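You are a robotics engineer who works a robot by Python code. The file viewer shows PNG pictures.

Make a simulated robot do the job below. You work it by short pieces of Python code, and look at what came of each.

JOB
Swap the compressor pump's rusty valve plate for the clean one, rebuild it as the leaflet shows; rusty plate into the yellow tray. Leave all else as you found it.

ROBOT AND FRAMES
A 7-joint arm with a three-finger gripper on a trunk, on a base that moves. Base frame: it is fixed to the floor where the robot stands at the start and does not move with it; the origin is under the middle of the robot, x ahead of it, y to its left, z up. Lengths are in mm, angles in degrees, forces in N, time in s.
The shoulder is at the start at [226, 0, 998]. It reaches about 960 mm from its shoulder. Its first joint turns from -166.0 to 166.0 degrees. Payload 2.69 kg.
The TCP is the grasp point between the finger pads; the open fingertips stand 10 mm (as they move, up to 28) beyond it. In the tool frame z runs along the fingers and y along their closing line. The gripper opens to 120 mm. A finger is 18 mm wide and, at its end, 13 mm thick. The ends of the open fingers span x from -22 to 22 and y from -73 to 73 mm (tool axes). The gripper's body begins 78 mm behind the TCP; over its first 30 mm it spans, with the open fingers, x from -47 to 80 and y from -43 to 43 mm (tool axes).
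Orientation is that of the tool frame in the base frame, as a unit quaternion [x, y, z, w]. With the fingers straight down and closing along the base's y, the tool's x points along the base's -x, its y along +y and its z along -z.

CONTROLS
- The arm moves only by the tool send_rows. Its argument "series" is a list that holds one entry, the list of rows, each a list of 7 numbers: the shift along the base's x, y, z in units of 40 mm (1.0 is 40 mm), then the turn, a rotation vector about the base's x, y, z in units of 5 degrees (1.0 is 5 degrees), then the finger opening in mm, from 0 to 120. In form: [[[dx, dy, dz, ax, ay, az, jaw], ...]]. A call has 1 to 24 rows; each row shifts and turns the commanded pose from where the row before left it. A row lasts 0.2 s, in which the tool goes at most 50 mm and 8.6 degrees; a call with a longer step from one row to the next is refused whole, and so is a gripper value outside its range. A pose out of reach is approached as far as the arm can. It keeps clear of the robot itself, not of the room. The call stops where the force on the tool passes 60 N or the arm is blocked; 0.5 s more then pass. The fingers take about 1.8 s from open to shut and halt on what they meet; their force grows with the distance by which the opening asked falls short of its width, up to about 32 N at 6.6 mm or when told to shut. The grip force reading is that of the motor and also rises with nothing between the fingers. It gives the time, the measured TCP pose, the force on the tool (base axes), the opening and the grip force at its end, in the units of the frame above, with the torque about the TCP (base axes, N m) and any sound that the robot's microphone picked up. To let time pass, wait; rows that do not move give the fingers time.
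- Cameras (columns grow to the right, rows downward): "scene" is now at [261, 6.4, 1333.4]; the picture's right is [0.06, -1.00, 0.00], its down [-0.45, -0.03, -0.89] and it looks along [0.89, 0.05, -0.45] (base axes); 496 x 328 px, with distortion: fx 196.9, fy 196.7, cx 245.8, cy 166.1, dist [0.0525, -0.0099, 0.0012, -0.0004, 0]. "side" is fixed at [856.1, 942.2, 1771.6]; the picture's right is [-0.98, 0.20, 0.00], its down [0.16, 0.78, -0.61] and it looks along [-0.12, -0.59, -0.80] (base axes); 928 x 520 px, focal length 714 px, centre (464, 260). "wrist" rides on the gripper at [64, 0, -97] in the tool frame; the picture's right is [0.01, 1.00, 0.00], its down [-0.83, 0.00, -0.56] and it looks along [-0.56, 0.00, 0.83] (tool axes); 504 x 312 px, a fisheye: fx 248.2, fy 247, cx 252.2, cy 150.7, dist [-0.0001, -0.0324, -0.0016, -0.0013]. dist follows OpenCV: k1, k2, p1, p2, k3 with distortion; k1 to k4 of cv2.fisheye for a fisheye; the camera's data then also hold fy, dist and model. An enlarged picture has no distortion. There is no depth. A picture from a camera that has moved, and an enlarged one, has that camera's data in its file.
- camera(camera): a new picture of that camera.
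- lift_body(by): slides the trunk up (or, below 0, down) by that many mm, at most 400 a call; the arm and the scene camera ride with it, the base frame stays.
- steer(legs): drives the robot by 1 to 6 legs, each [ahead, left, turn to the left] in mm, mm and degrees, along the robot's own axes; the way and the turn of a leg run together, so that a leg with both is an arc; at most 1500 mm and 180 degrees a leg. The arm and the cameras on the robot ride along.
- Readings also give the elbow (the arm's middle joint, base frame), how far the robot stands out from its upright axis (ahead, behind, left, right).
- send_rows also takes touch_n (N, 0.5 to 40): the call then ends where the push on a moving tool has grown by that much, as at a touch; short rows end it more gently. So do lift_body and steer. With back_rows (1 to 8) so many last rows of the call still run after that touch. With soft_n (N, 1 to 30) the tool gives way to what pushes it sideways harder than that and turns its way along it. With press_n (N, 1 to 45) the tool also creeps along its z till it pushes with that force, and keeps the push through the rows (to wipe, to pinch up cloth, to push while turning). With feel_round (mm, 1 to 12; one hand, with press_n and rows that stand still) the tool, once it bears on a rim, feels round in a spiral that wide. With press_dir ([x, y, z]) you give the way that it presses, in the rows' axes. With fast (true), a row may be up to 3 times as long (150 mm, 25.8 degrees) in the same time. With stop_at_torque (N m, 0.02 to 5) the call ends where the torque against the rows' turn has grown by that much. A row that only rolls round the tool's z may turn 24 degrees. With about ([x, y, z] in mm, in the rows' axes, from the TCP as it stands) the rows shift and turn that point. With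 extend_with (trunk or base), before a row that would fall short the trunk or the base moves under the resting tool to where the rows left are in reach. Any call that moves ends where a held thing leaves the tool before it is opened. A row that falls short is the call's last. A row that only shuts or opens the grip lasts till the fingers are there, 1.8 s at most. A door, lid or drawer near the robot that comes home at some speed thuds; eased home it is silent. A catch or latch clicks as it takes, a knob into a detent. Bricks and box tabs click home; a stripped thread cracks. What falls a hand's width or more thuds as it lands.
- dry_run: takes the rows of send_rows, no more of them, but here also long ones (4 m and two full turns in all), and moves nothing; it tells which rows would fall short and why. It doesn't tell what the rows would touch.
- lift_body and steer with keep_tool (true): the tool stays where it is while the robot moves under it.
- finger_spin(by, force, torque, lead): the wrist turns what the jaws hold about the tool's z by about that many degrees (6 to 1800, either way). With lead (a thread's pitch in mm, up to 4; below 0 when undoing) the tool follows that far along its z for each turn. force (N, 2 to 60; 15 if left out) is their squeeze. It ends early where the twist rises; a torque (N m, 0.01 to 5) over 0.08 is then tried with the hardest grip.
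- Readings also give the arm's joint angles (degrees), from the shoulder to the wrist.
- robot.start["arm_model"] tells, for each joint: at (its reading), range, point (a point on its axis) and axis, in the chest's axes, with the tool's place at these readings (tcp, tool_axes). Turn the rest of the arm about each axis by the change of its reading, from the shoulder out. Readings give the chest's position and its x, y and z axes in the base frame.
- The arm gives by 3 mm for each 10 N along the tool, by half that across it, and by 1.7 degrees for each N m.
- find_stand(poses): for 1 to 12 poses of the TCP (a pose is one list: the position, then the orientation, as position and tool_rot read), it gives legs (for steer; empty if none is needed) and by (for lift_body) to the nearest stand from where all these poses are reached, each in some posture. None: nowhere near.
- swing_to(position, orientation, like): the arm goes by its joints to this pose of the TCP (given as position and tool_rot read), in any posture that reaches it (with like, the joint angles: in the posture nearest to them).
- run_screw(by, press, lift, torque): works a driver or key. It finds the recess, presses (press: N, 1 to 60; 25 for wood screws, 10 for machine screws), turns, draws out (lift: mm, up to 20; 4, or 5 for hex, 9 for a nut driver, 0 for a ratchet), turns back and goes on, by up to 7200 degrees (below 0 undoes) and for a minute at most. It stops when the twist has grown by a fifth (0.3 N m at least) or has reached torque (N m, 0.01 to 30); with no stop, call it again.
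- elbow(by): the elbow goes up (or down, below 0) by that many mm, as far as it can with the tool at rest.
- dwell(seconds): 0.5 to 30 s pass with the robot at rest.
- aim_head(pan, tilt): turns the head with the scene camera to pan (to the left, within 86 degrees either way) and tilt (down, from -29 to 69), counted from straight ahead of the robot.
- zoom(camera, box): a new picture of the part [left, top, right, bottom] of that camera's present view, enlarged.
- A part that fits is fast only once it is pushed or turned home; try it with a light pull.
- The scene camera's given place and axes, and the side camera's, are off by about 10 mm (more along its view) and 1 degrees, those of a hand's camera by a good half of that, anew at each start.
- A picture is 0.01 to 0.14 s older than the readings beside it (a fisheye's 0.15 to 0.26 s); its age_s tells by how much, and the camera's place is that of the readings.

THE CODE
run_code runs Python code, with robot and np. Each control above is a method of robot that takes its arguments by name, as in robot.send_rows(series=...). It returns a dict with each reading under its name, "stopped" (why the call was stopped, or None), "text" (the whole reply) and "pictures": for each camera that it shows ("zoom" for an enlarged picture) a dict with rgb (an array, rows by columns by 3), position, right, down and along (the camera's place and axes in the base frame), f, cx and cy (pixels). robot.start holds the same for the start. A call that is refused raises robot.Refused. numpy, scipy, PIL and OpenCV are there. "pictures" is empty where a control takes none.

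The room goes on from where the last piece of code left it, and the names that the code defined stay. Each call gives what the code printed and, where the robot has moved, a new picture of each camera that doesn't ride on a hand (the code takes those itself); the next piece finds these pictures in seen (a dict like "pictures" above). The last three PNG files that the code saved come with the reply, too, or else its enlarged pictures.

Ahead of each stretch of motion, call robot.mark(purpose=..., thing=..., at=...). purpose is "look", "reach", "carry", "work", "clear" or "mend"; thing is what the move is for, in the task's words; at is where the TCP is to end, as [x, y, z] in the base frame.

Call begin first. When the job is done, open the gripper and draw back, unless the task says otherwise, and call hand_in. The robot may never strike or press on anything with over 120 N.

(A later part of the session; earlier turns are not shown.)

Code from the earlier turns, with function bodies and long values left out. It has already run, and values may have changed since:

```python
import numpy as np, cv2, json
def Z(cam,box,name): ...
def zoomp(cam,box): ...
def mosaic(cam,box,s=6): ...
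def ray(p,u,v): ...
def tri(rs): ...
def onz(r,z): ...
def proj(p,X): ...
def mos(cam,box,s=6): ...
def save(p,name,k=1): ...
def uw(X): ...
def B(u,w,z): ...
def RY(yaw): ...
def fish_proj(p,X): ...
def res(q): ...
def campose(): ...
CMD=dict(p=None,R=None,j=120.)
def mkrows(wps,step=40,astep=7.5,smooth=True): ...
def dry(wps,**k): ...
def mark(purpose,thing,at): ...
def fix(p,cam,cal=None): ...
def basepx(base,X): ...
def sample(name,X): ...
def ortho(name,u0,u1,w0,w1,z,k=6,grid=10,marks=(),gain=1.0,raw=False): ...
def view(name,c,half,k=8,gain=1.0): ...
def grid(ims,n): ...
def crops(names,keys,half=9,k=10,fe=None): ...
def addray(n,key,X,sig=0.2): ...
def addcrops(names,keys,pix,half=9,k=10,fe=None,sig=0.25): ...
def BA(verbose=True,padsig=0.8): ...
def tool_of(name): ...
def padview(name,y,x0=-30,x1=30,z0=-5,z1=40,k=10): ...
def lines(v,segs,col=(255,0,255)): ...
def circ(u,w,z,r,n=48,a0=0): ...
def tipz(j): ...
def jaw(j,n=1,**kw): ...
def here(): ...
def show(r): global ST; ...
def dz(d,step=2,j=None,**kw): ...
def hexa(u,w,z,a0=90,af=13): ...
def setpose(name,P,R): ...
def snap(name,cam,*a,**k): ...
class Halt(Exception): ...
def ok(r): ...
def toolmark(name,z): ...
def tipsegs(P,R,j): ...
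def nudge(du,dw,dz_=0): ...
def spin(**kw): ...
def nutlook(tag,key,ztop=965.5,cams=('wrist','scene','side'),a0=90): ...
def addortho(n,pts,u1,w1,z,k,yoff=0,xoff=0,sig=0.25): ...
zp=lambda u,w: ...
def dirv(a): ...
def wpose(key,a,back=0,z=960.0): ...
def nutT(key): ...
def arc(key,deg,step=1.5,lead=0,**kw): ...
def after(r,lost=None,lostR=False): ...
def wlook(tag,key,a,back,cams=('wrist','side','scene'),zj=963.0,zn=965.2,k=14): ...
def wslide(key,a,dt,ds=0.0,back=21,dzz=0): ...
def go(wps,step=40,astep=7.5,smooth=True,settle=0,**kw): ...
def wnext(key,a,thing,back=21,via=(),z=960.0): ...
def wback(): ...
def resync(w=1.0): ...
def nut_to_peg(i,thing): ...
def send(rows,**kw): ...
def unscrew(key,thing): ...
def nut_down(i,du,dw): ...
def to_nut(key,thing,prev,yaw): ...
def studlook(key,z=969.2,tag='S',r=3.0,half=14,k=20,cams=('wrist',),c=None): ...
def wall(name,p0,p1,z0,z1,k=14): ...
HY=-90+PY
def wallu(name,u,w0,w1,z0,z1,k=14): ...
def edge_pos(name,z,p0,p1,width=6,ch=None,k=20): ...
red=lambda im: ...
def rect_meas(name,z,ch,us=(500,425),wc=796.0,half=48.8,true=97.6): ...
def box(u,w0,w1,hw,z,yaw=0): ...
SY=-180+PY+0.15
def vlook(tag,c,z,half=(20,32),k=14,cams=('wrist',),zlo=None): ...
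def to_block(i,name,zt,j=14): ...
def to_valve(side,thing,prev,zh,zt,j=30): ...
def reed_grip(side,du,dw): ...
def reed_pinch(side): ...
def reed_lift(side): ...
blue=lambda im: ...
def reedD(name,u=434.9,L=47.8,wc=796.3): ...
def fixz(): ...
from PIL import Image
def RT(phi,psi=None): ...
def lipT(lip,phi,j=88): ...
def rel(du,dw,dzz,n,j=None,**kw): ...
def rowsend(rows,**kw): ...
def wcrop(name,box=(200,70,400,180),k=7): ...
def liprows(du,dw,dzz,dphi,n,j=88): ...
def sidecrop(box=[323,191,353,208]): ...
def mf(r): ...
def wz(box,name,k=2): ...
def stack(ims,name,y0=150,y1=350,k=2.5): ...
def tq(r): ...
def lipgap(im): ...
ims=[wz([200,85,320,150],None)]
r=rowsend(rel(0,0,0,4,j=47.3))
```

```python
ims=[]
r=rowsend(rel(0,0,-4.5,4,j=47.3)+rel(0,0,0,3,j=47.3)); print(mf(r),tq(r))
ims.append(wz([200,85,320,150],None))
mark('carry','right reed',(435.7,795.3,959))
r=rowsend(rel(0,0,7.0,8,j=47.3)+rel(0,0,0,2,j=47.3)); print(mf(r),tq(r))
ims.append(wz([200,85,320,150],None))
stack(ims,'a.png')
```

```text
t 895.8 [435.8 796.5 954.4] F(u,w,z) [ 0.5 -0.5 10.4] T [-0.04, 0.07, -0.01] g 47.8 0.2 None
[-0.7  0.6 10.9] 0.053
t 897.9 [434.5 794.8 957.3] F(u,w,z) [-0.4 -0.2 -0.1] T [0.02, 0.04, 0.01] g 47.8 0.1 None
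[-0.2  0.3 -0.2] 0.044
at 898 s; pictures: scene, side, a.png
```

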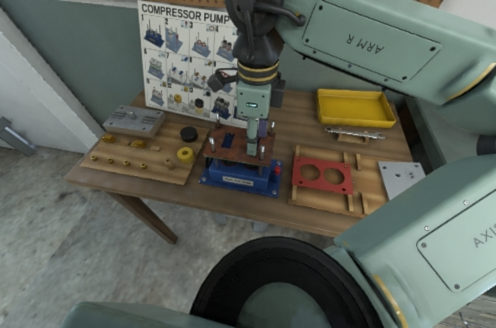

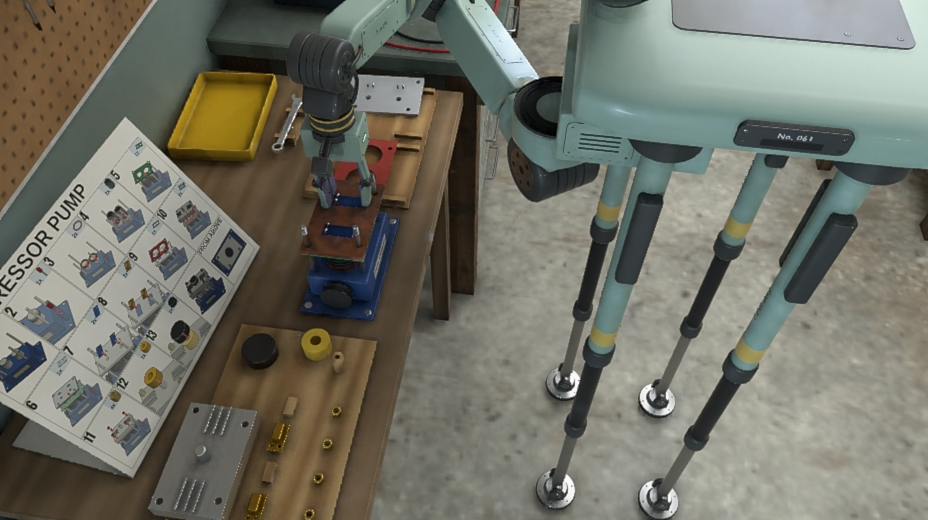

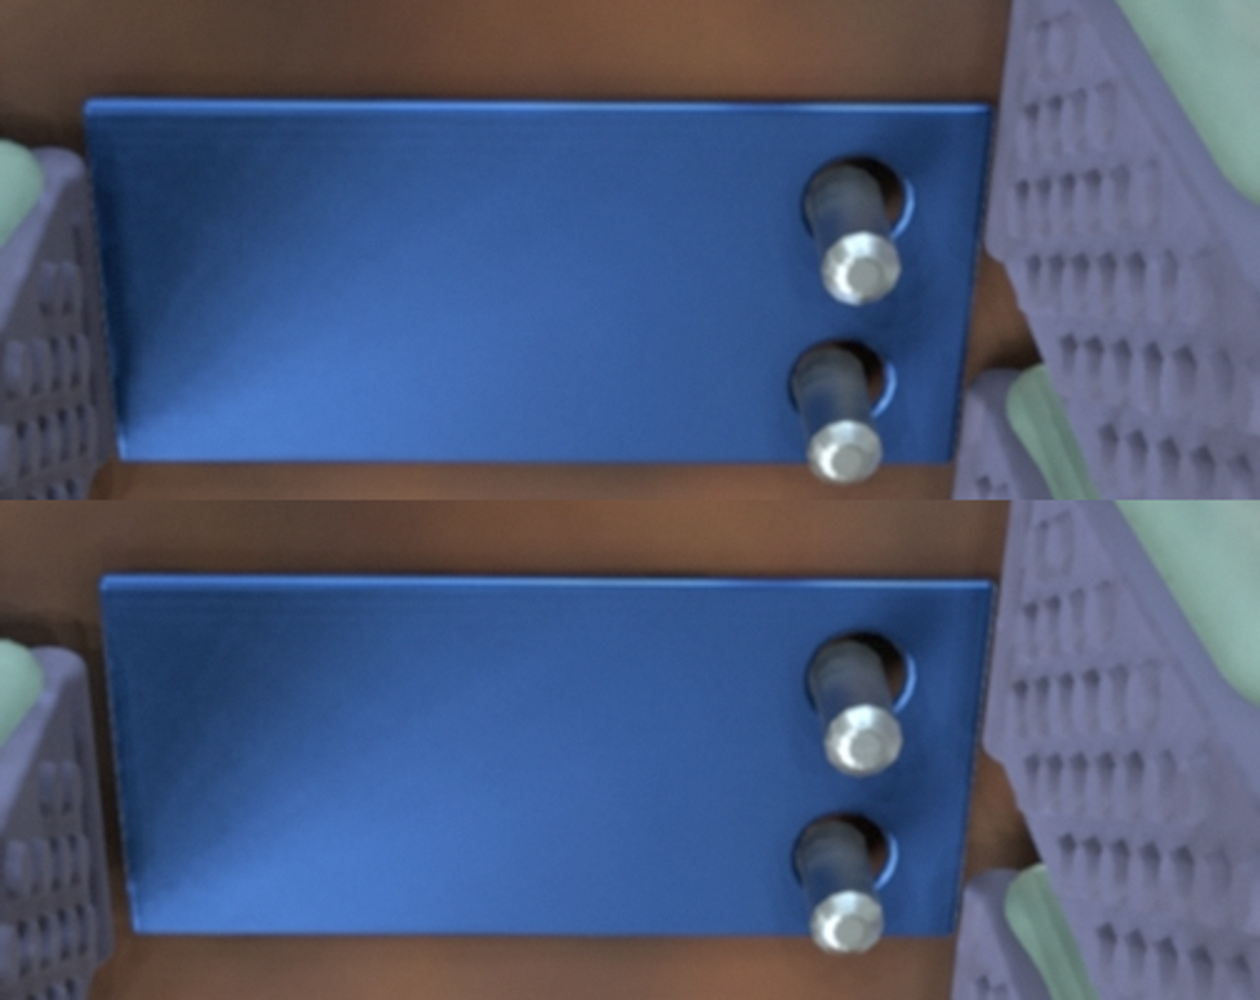

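```python
def zshot(box=[195,85,325,150]):
    p=robot.zoom(camera='wrist',box=box)['pictures']['zoom']; return p
def cross(v,thr):
    i=np.where((v[:-1]<thr)&(v[1:]>=thr))[0]
    if not len(i): return np.nan
    i=i[0]; return i+(thr-v[i])/(v[i+1]-v[i])
def reedpose(p):
    im=p['rgb'].astype(float); s=(im[...,2]-im[...,0])/(im[...,2]+im[...,0]+5)
    xs=np.arange(150,300); ys=np.array([120+cross(s[120:300,x],0.1) for x in xs]); ok_=np.isfinite(ys)
    c=np.polyfit(xs[ok_],ys[ok_],1)
    def edge(x0,x1):
        out=[]
        for dy in (3,4,5):
            xr=np.arange(x0,x1,1 if x1>x0 else -1); yy=np.polyval(c,xr)+dy
            v=cv2.remap(s.astype(np.float32),xr[None].astype(np.float32),yy[None].astype(np.float32),cv2.INTER_LINEAR)[0]
            k=cross(-v,-0.2); out.append(x0+k*(1 if x1>x0 else -1))
        return np.nanmean(out)
    xa,xb=edge(200,0),edge(200,503)
    A=np.array([p['right'],p['down'],p['along']],float)
    rays=[np.array([(x-p['cx'])/p['f'],(np.polyval(c,x)-p['cy'])/p['f'],1])@A for x in (xa,xb)]
    rays=[r_/-r_[2] for r_ in rays]; H=47.8/np.linalg.norm(rays[0]-rays[1])
    f0=uw(B(0,0,0)+rays[0]*H)
    return np.array([f0[0],f0[1],H,xa,xb])
mark('mend','right reed',(435.5,805,955))
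r=rowsend(rel(0,0,-5.6,4,j=47.3)+rel(0,0,0,2,j=47.3)); p=zshot(); ps=[p]; print('  ',mf(r),tq(r),['%.2f'%x for x in reedpose(p)])
for i in range(9):
    r=rowsend(rel(0,1.3,0,2,j=47.3)+rel(0,0,0,2,j=47.3)); p=zshot(); ps.append(p); F=mf(r); print('  ',F,tq(r),['%.2f'%x for x in reedpose(p)])
    if F[1]<-7: break
m=[q['rgb'][165:345,0:250] for q in ps]
while len(m)%4: m.append(m[0]*0)
m=np.vstack([np.hstack(m[i:i+4]) for i in range(0,len(m),4)])
Image.fromarray(np.clip(m*1.4,0,255).astype(np.uint8)).resize((1500,int(m.shape[0]*1.5)),Image.BICUBIC).save('a.png')
```

```text
t 899.2 [435.5 795.3 955.1] F(u,w,z) [0.7 0.7 7.3] T [-0.02, -0.01, -0.01] g 47.8 0.3 None
   [-0.  -0.2  6.8] -0.016 ['-49.88', '-24.11', '123.20', '50.77', '386.24']
t 900.1 [435.5 795.5 955.1] F(u,w,z) [-1.6 -2.5  8.8] T [-0.01, 0.04, 0.01] g 47.8 0.2 None
   [-1.  -2.1  8.5] 0.035 ['-49.93', '-24.27', '123.16', '50.45', '385.99']
t 901.0 [434.5 795.8 954.7] F(u,w,z) [-1.8 -2.1  7.8] T [-0.02, 0.01, -0.01] g 47.8 0.2 None
   [-1.6 -2.8  7.6] 0.003 ['-50.01', '-24.44', '123.27', '48.12', '383.31']
t 901.9 [435.7 797.5 955.8] F(u,w,z) [-1.6 -3.8  9.2] T [0.05, 0.17, 0.04] g 47.8 1.2 None
   [-1.4 -3.   8.1] 0.177 ['-50.02', '-25.73', '123.41', '43.96', '378.82']
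t 902.8 [435.9 797.8 956.1] F(u,w,z) [-0.  -4.1  6.5] T [-0.01, 0.28, 0.05] g 48.4 2.8 None
   [-1.7 -4.4  8.5] 0.262 ['-49.99', '-27.76', '123.61', '35.69', '370.20']
t 903.8 [435.3 800.1 955.1] F(u,w,z) [-0.1 -4.5 10.5] T [0.08, 0.37, 0.03] g 48.4 2.6 None
   [-0.1 -3.7  9.4] 0.376 ['-49.79', '-28.09', '123.69', '31.77', '366.28']
t 904.7 [436.3 800.2 956.1] F(u,w,z) [-0.7 -4.7  7.8] T [0.09, 0.3, 0.05] g 48.4 2.8 None
   [-0.7 -3.8  8.4] 0.313 ['-49.60', '-29.69', '123.63', '21.73', '356.69']
t 905.6 [435.2 802.7 955.3] F(u,w,z) [-1.7 -4.3  8. ] T [0.05, 0.36, 0.08] g 48.4 2.1 None
   [-1.4 -3.9  8.2] 0.357 ['-49.92', '-30.98', '123.61', '13.81', '348.42']
t 906.5 [435.5 803.3 955.4] F(u,w,z) [ 0.4 -3.1  7.9] T [0.09, 0.31, -0.01] g 48.4 2.4 None
   [ 0.1 -3.8  7.9] 0.322 ['-49.60', '-32.31', '123.67', '2.31', '337.25']
t 907.4 [437.1 805.7 955.8] F(u,w,z) [-0.8 -3.7  7.9] T [0.1, 0.36, 0.03] g 48.4 2.7 None
code115:17: RuntimeWarning: Mean of empty slice
  return np.nanmean(out)
   [-1.4 -4.6  8.1] 0.373 ['nan', 'nan', 'nan', 'nan', '331.39']
at 907 s; pictures: scene, side, a.png
```

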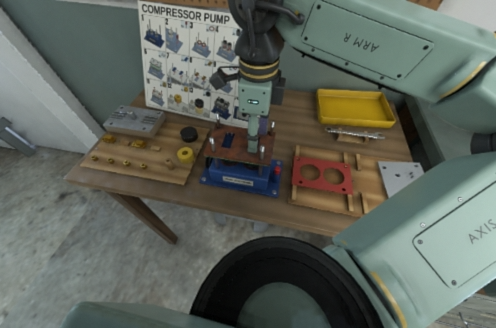

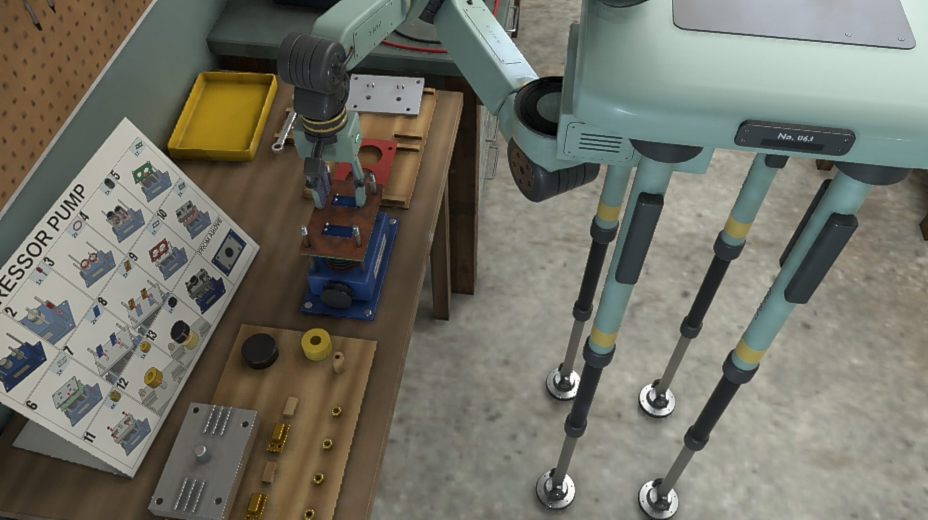

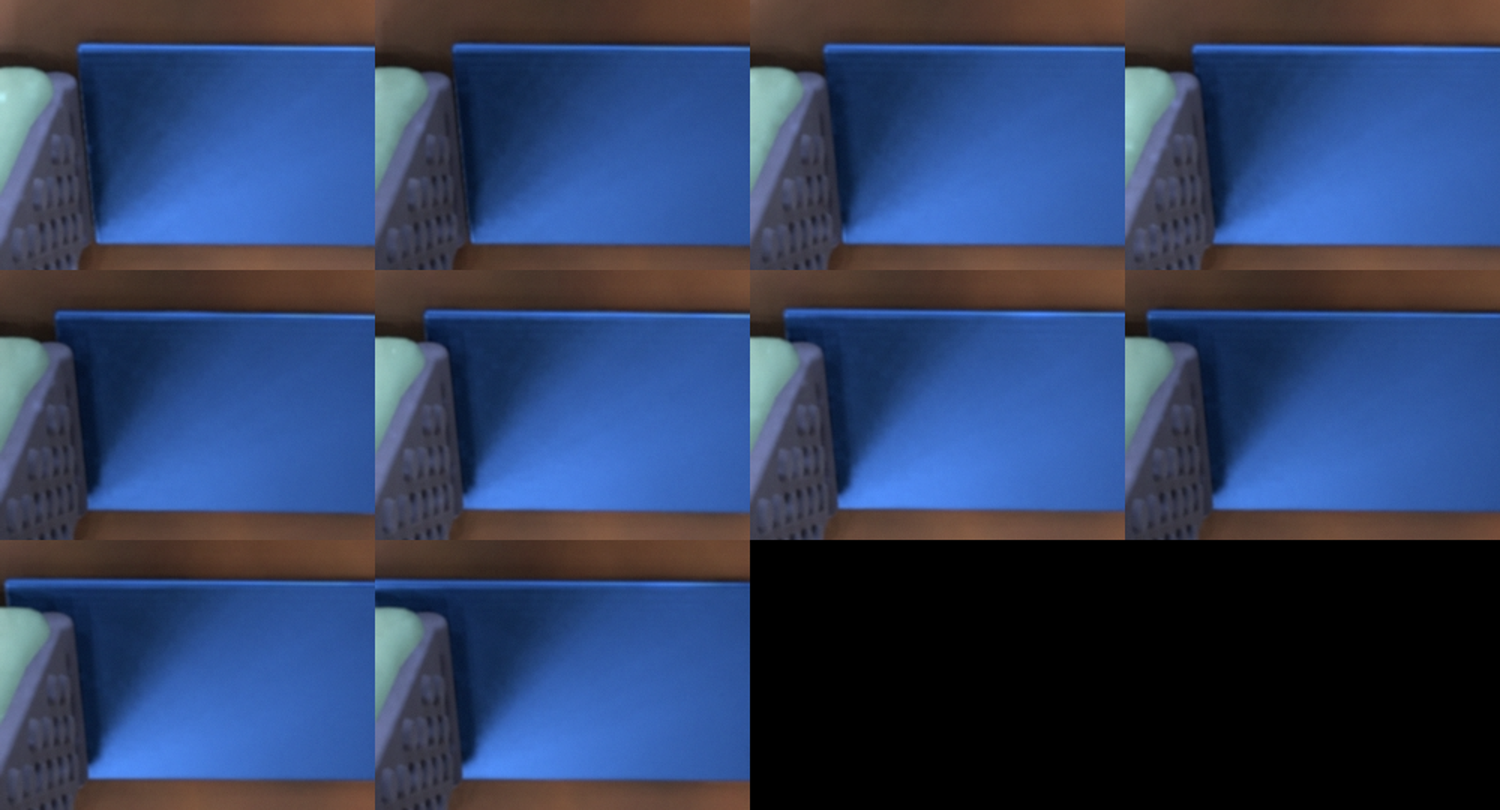

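```python
z=robot.zoom(camera='side',box=[235,390,355,470])['pictures']['zoom']; Image.fromarray(z['rgb']).resize((1392,780),Image.BICUBIC).save('a.png')
z=robot.zoom(camera='scene',box=[85,125,175,185])['pictures']['zoom']; Image.fromarray(z['rgb']).resize((z['rgb'].shape[1]*3,z['rgb'].shape[0]*3),Image.BICUBIC).save('b.png')
z=robot.zoom(camera='side',box=[70,300,190,400])['pictures']['zoom']; Image.fromarray(z['rgb']).resize((1392,780),Image.BICUBIC).save('c.png')
```

```text
at 907 s; pictures: a.png, b.png, c.png
```

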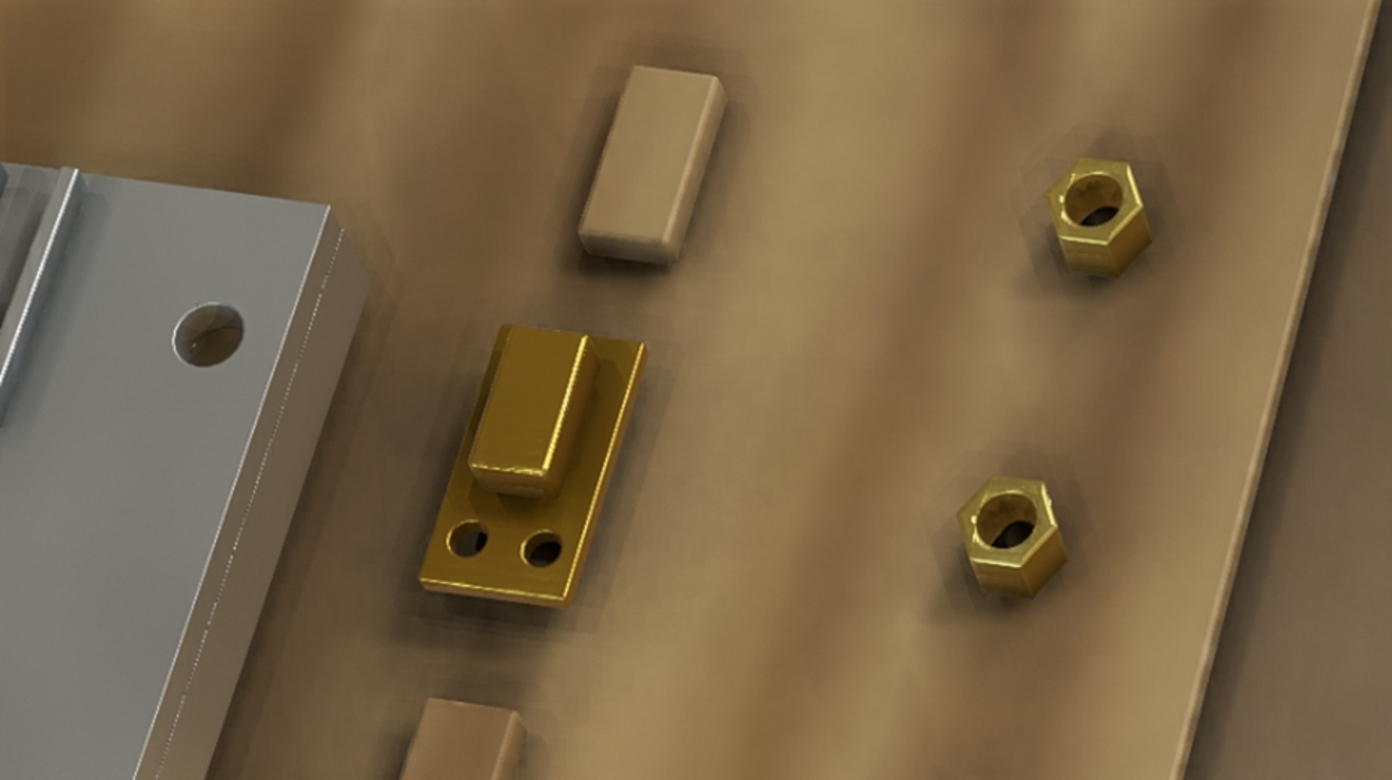

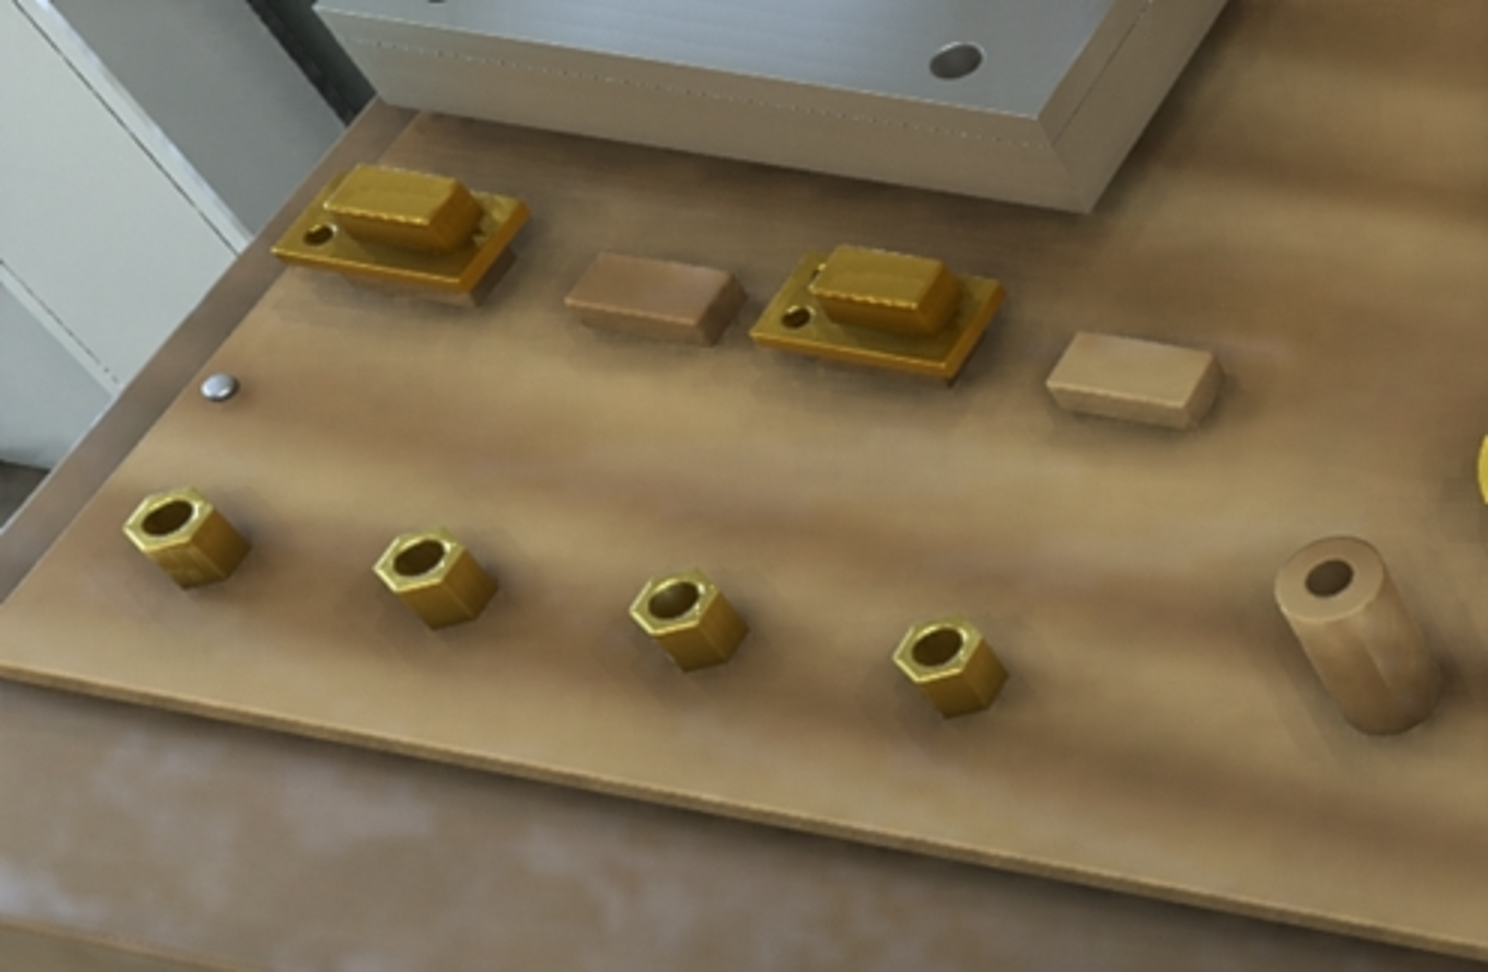

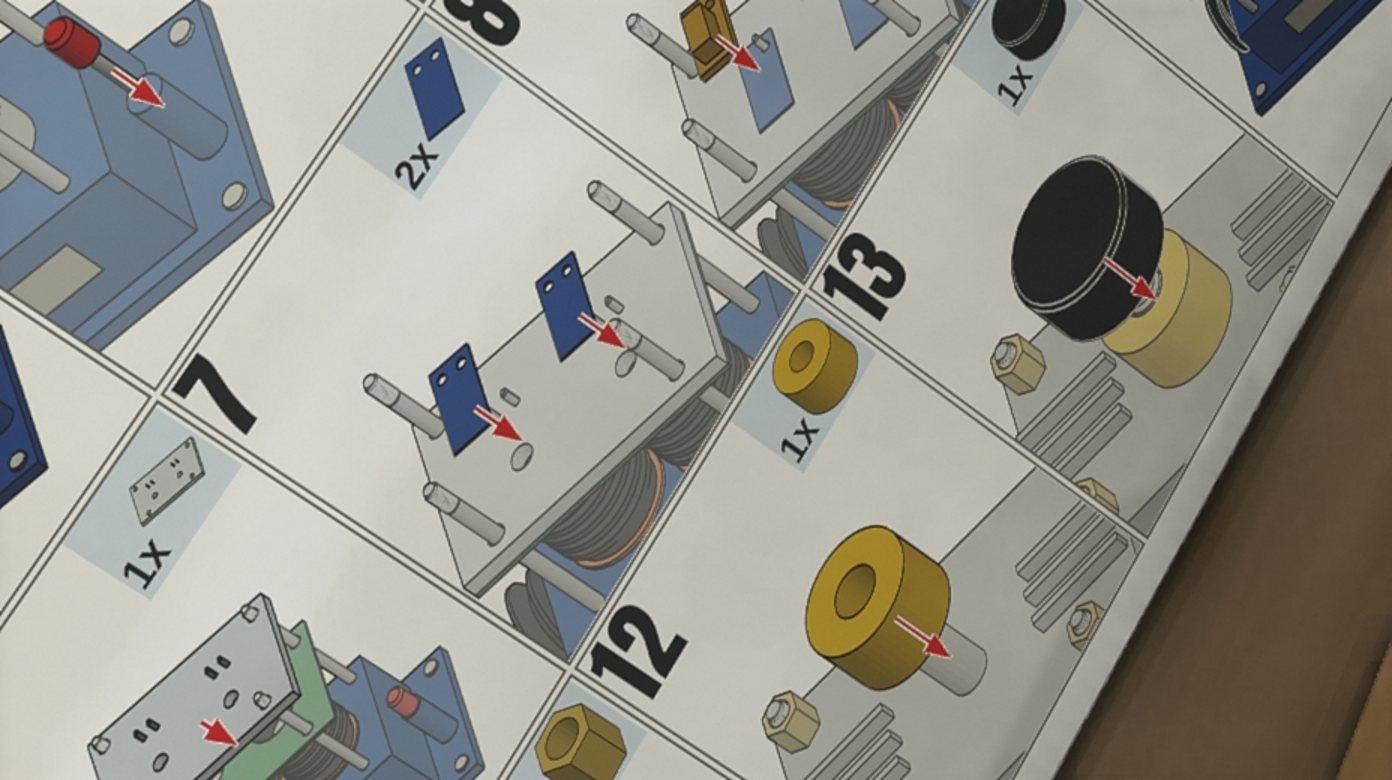

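```python
mark('mend','right reed',(435.5,791,957.5))
r=rowsend(rel(0,-3.5,6,2,j=47.3))
CMD['R']=RT(0)
r=go([((435.5,800,974),HY-10,34),((435.5,796,976),-150,21.5),((435.5,791,968),SY,21.5),((435.5,791,957.8),SY,21.5,4)],step=12,astep=12,settle=2)
p=robot.zoom(camera='wrist',box=[200,72,305,177])['pictures']['zoom']
Image.fromarray((255*np.clip(p['rgb']/200.,0,1)**0.85).astype(np.uint8)).resize((1260,1260),Image.BICUBIC).save('a.png')
```

```text
t 908.2 [434.6 802.9 956.8] F(u,w,z) [ 0.   0.  -0.4] T [-0.01, -0.02, 0.0] g 47.4 0.2 None
Traceback (most recent call last):
  File "code117", line 4, in <module>
    r=go([((435.5,800,974),HY-10,34),((435.5,796,976),-150,21.5),((435.5,791,968),SY,21.5),((435.5,791,957.8),SY,21.5,4)],step=12,astep=12,settle=2)
  File "code41", line 6, in go
    r=send(rows[:24],**kw); rows=rows[24:]
  File "code54", line 7, in send
    return _send(rows,**kw)
  File "code20", line 34, in send
    r=robot.send_rows(series=[rows],**kw)
Refused: row 4 steps farther than a row can; nothing moved
at 908 s; pictures: scene, side
```

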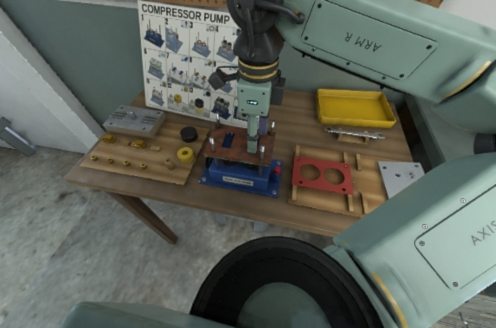

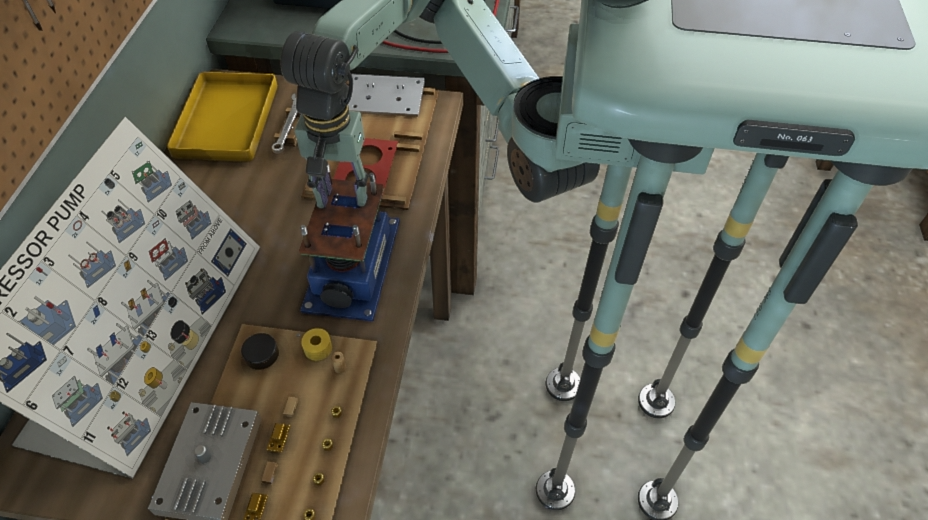

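```python
CMD['p']=np.array(r['position'],float); CMD['R']=RT(0); CMD['j']=47.3
r=go([((435.3,801,970),HY,47.3),((435.5,798,976),HY-20,28),((435.5,795,976),-155,21.5),((435.5,791,968),SY,21.5),((435.5,791,958),SY,21.5,4)],step=12,astep=8,settle=2)
def wz2(name=None,box=[200,72,305,177],k=2.5):
    p=robot.zoom(camera='wrist',box=box)['pictures']['zoom']
    p['g']=(255*np.clip(p['rgb']/200.,0,1)**0.85).astype(np.uint8)
    if name: Image.fromarray(p['g']).resize((int(504*k),int(504*k)),Image.BICUBIC).save(name)
    return p
p=wz2('a.png')
```

```text
t912.6 read [437.2, 791.3, 960.9] F [1.0, -0.9, 0.3] T [-0.03, 0.02, 0.02] g 21.4 0.1 J [59, 112, -64, 128, -56, 95, 76]
    mean force: [0.54, 0.0, -0.09]
    est [436.14, 791.26, 959.47] rot [-0.02, 0.02, 179.79] resid [1.2, 0.5, 2.7] [0.07, 0.06, 0.04]
at 913 s; pictures: scene, side, a.png
```

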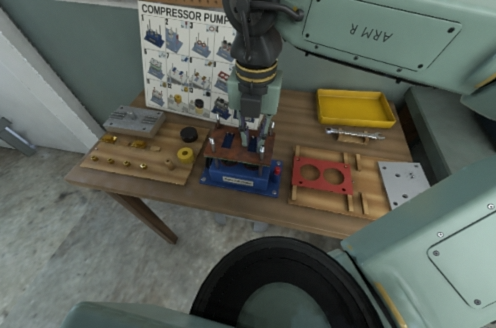

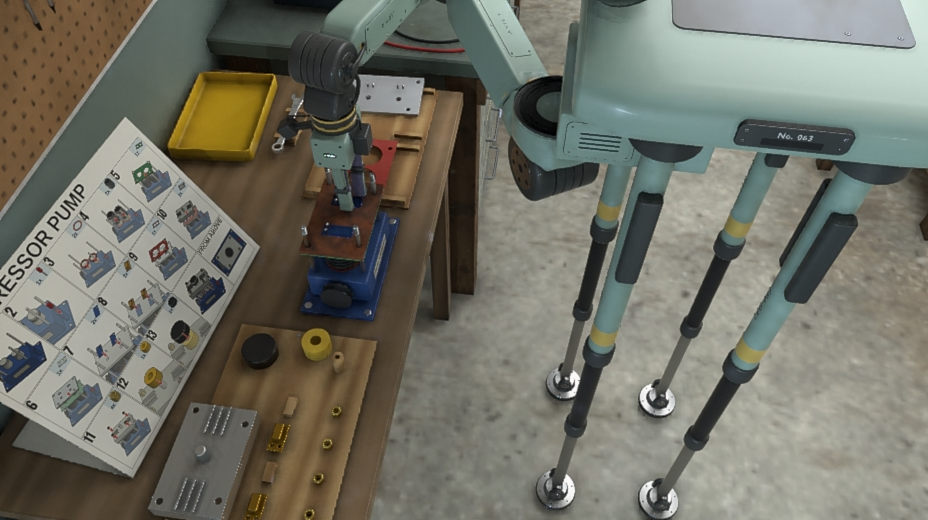

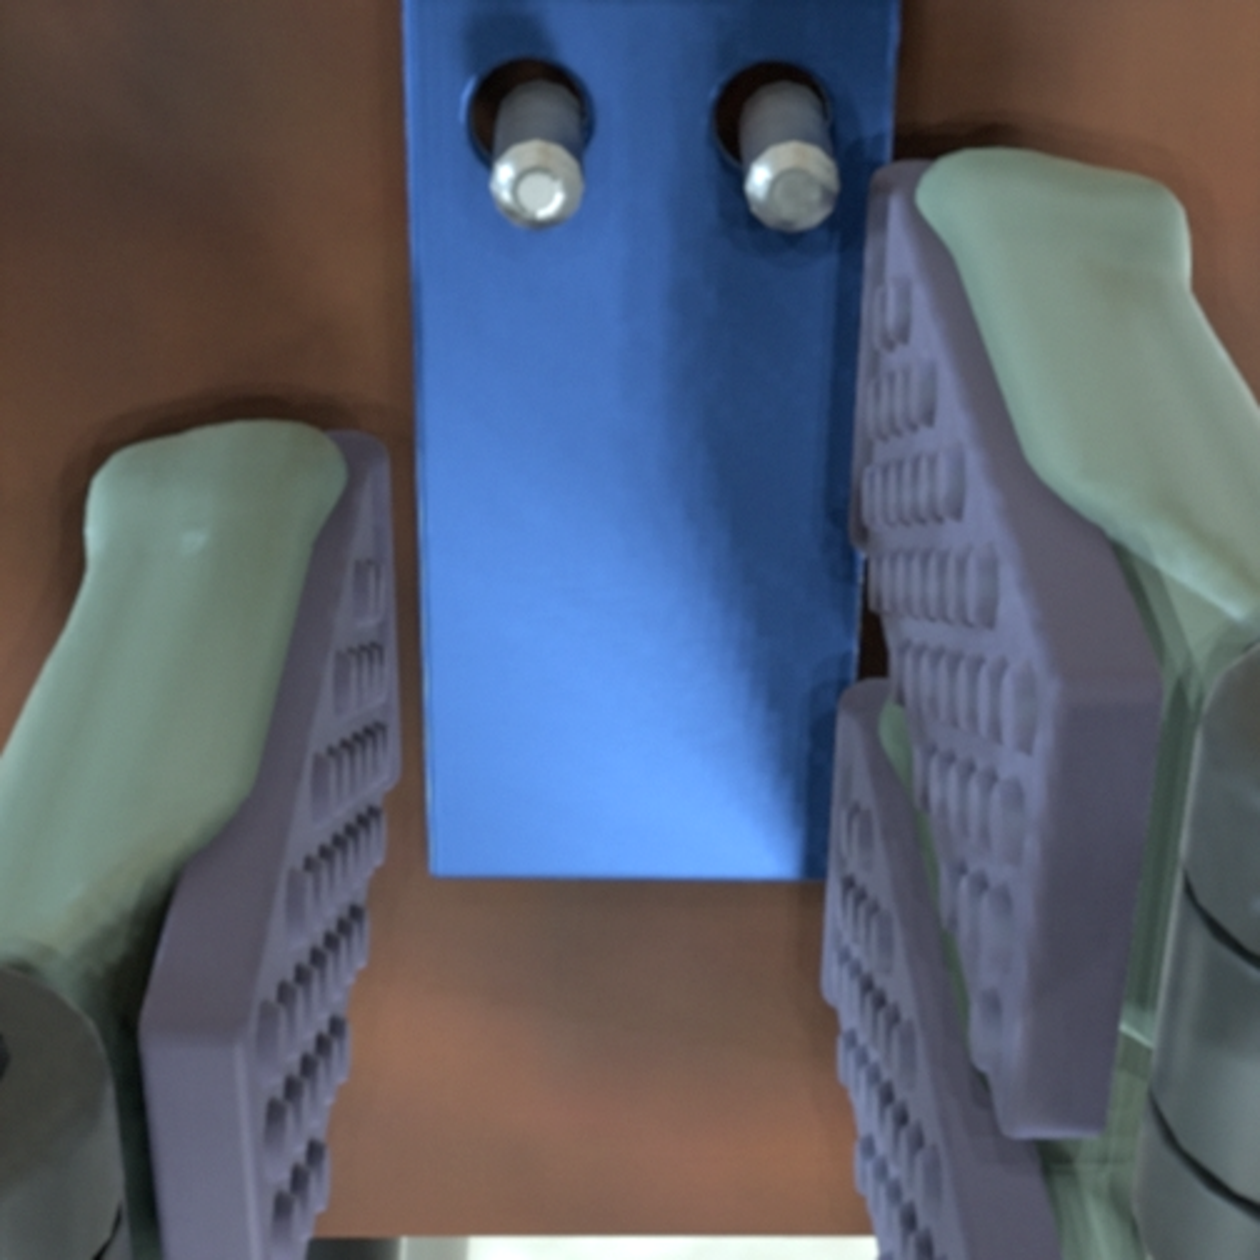

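```python
def wmeas(p):
    im=p['rgb'].astype(float); s=(im[...,2]-im[...,0])/(im[...,2]+im[...,0]+5)
    out=[]
    for y in (20,140):
        row=s[y-3:y+4].mean(0); xl=250-cross(-row[250:100:-1],-0.2); xr=250+cross(-row[250:420],-0.2); out.append((xl,xr))
    return out
r=rowsend(rel(-1.1,0,-2.0,2,j=21.5)+rel(0,0,-1.4,2,j=21.5)+rel(0,0,0,2,j=21.5)); print(mf(r))
p=wz2('a.png'); print(wmeas(p))
```

```text
t 913.9 [435.2 791.  956.1] F(u,w,z) [ 0.   0.4 -0.2] T [-0.01, -0.04, -0.02] g 21.4 0.1 None
[-0.1 -0.1  0.5]
[(np.float64(141.21649073680436), np.float64(343.9311366810835)), (np.float64(146.2572800305707), np.float64(337.5028335348944))]
at 914 s; pictures: scene, side, a.png
```

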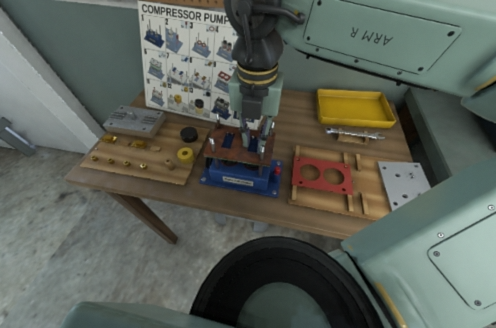

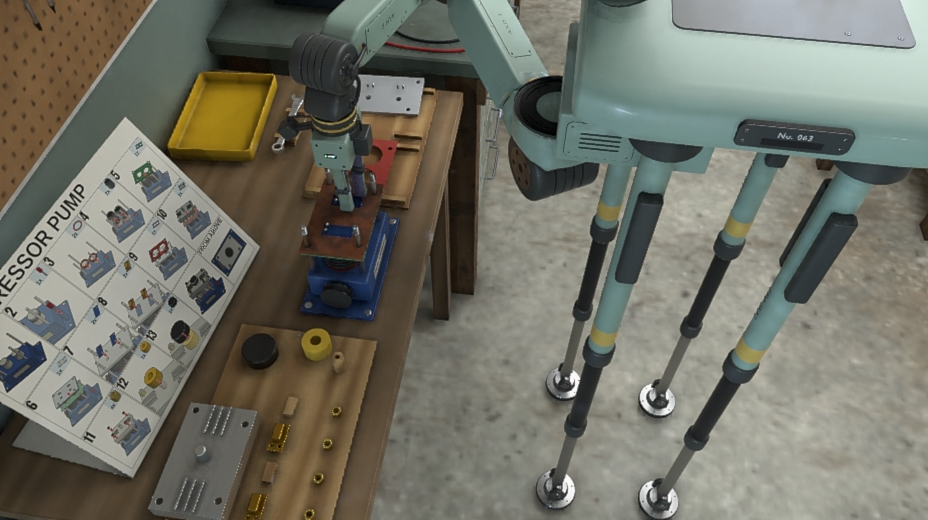

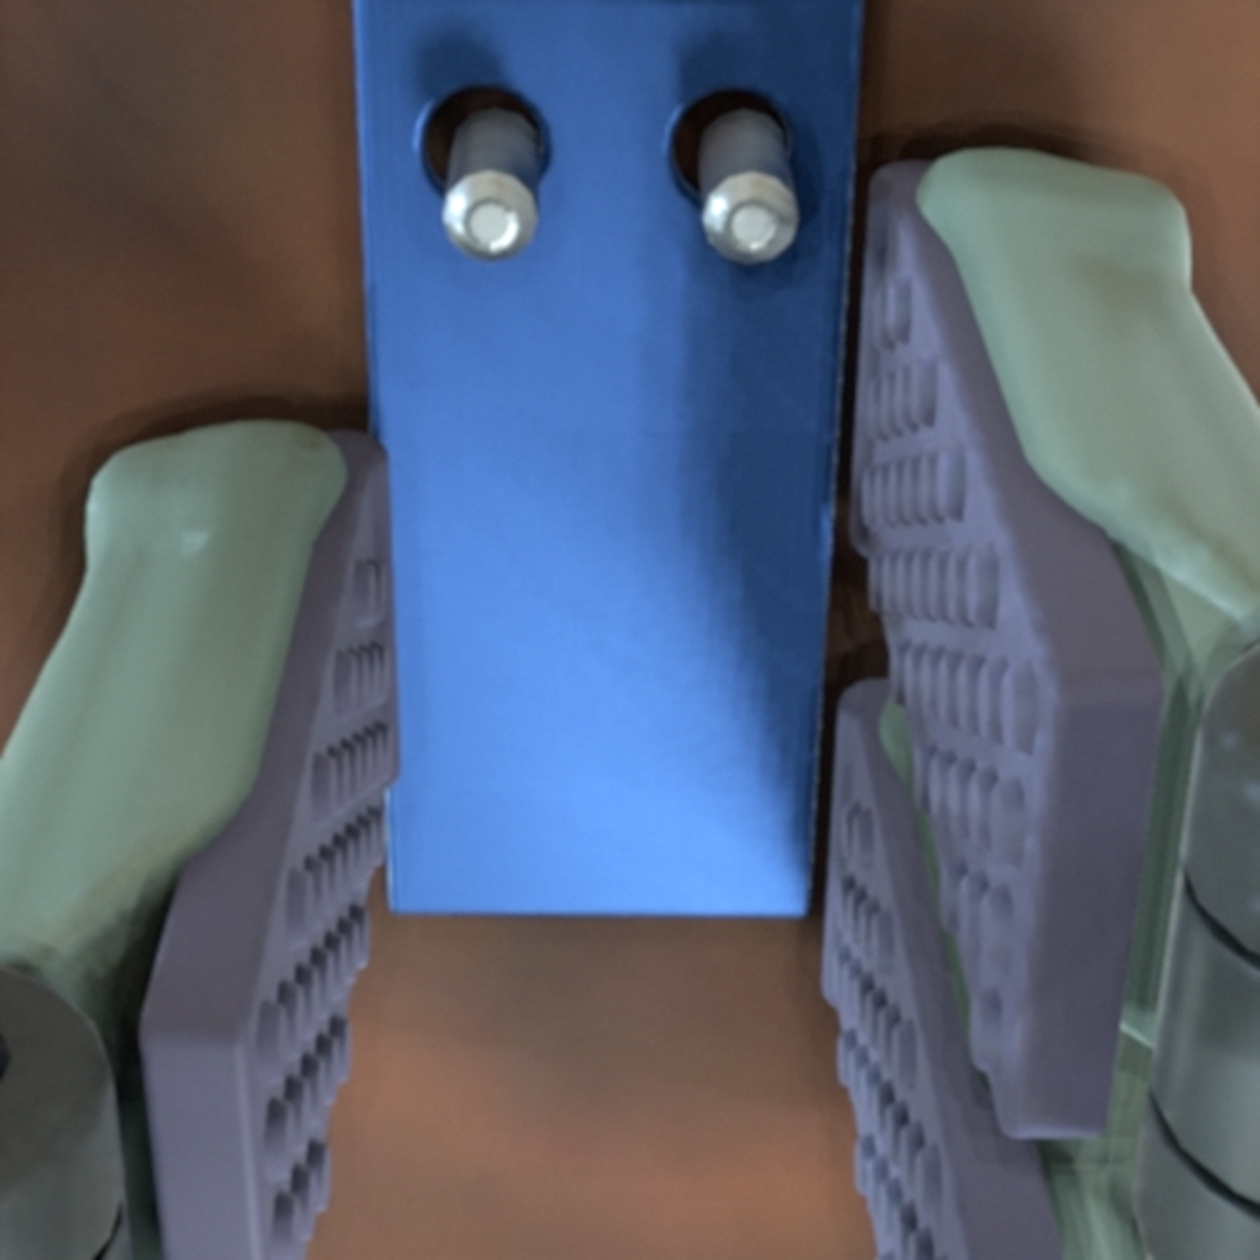

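```python
def off_u(p):
    m=wmeas(p); c=(m[1][0]+m[1][1])/2; w=m[1][1]-m[1][0]
    return (c-248.7)/8.7, w
print(off_u(p))
r=rowsend(rel(0.55,0,0,2,j=21.5)+rel(0,0,0,2,j=21.5)); print(mf(r))
p=wz2('a.png',k=1.5); print(off_u(p))
```

```text
(np.float64(-0.7839015192261405), np.float64(191.2455535043237))
t 914.8 [435.  790.7 956.4] F(u,w,z) [-0.1 -0.8 -0.9] T [0.05, -0.01, 0.03] g 21.4 0.0 None
[-0.3 -0.2  0.6]
(np.float64(-0.9763739602861269), np.float64(191.63830453608273))
at 915 s; pictures: scene, side, a.png
```

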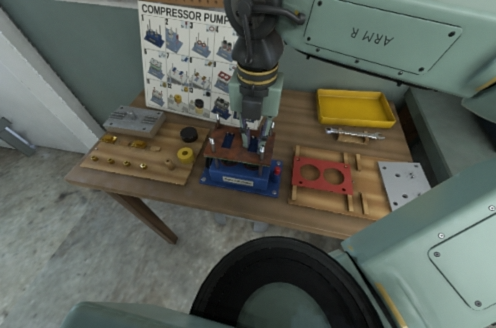

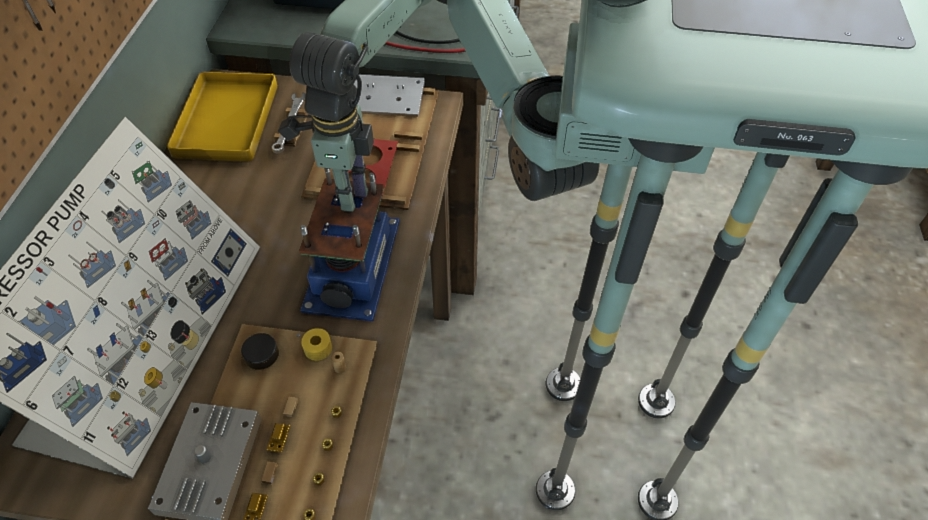

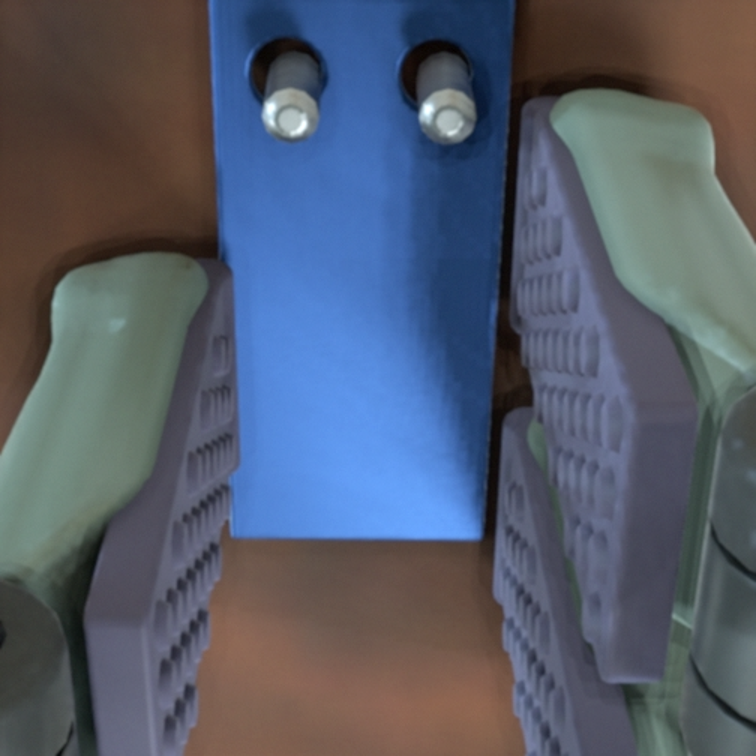

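```python
r=rowsend(rel(0.6,0,0,1,j=21.5)+rel(0,0,0,2,j=21.5))
p=wz2(); o=off_u(p); print(o)
if abs(o[0])<0.35:
    r=rowsend(rel(0,0,-4.8,4,j=21.5)+rel(0,0,0,2,j=21.5)); print(mf(r))
p=wz2('a.png',k=2); print(off_u(p))
```

```text
t 915.5 [436.  791.  956.4] F(u,w,z) [ 1.  -0.8  0.4] T [-0.03, 0.01, 0.0] g 21.4 0.0 None
(np.float64(0.04527018037194516), np.float64(190.8899423078812))
t 916.8 [435.2 791.5 954. ] F(u,w,z) [-0.8  0.3 10.3] T [-0.07, 0.07, 0.01] g 21.4 0.0 None
[-0.4  0.2 10.6]
(np.float64(-0.01766070543711762), np.float64(190.80717415859297))
at 917 s; pictures: scene, side, a.png
```

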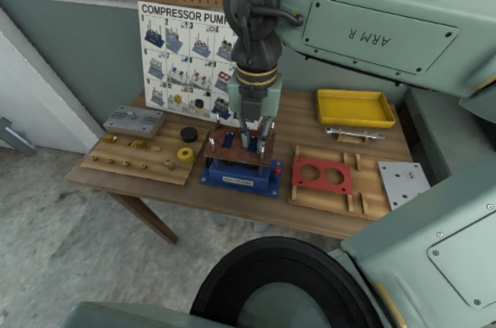

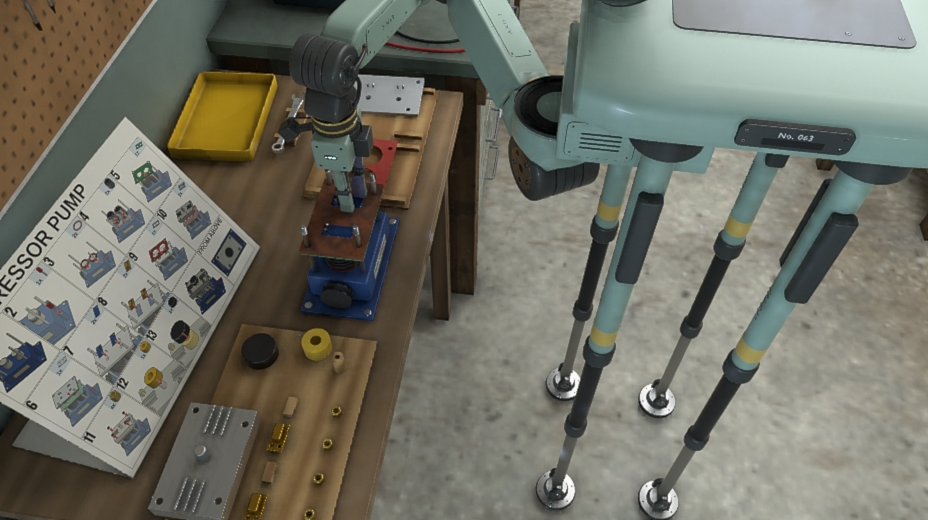

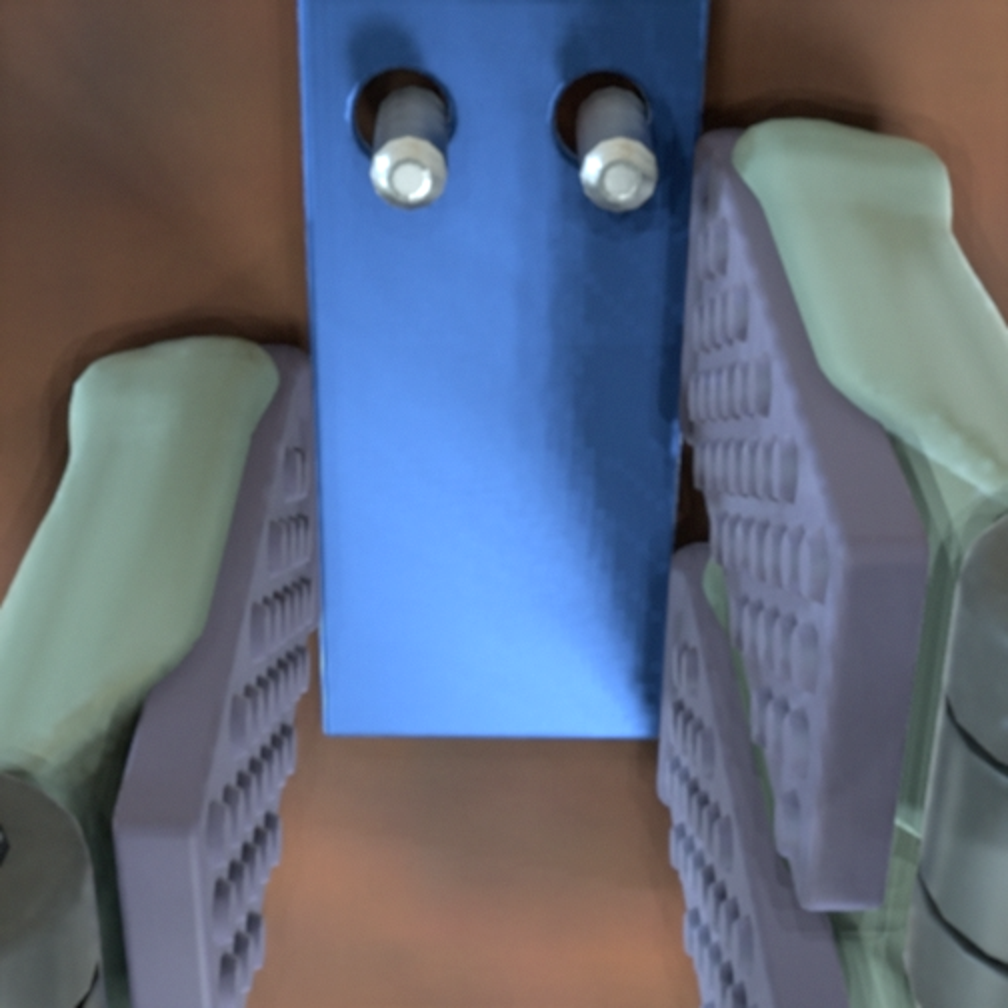

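```python
mark('carry','right reed',(435.3,791,960))
r=rowsend(rel(-0.3,0,8.0,3,j=21.5))
p=wz2('a.png',k=2); print(off_u(p))
```

```text
t 917.8 [437.7 790.4 958.7] F(u,w,z) [ 0.2 -0.5 -0.3] T [-0.01, 0.0, 0.01] g 21.4 0.0 None
(np.float64(0.40849536526833957), np.float64(183.72044598821628))
at 918 s; pictures: scene, side, a.png
```

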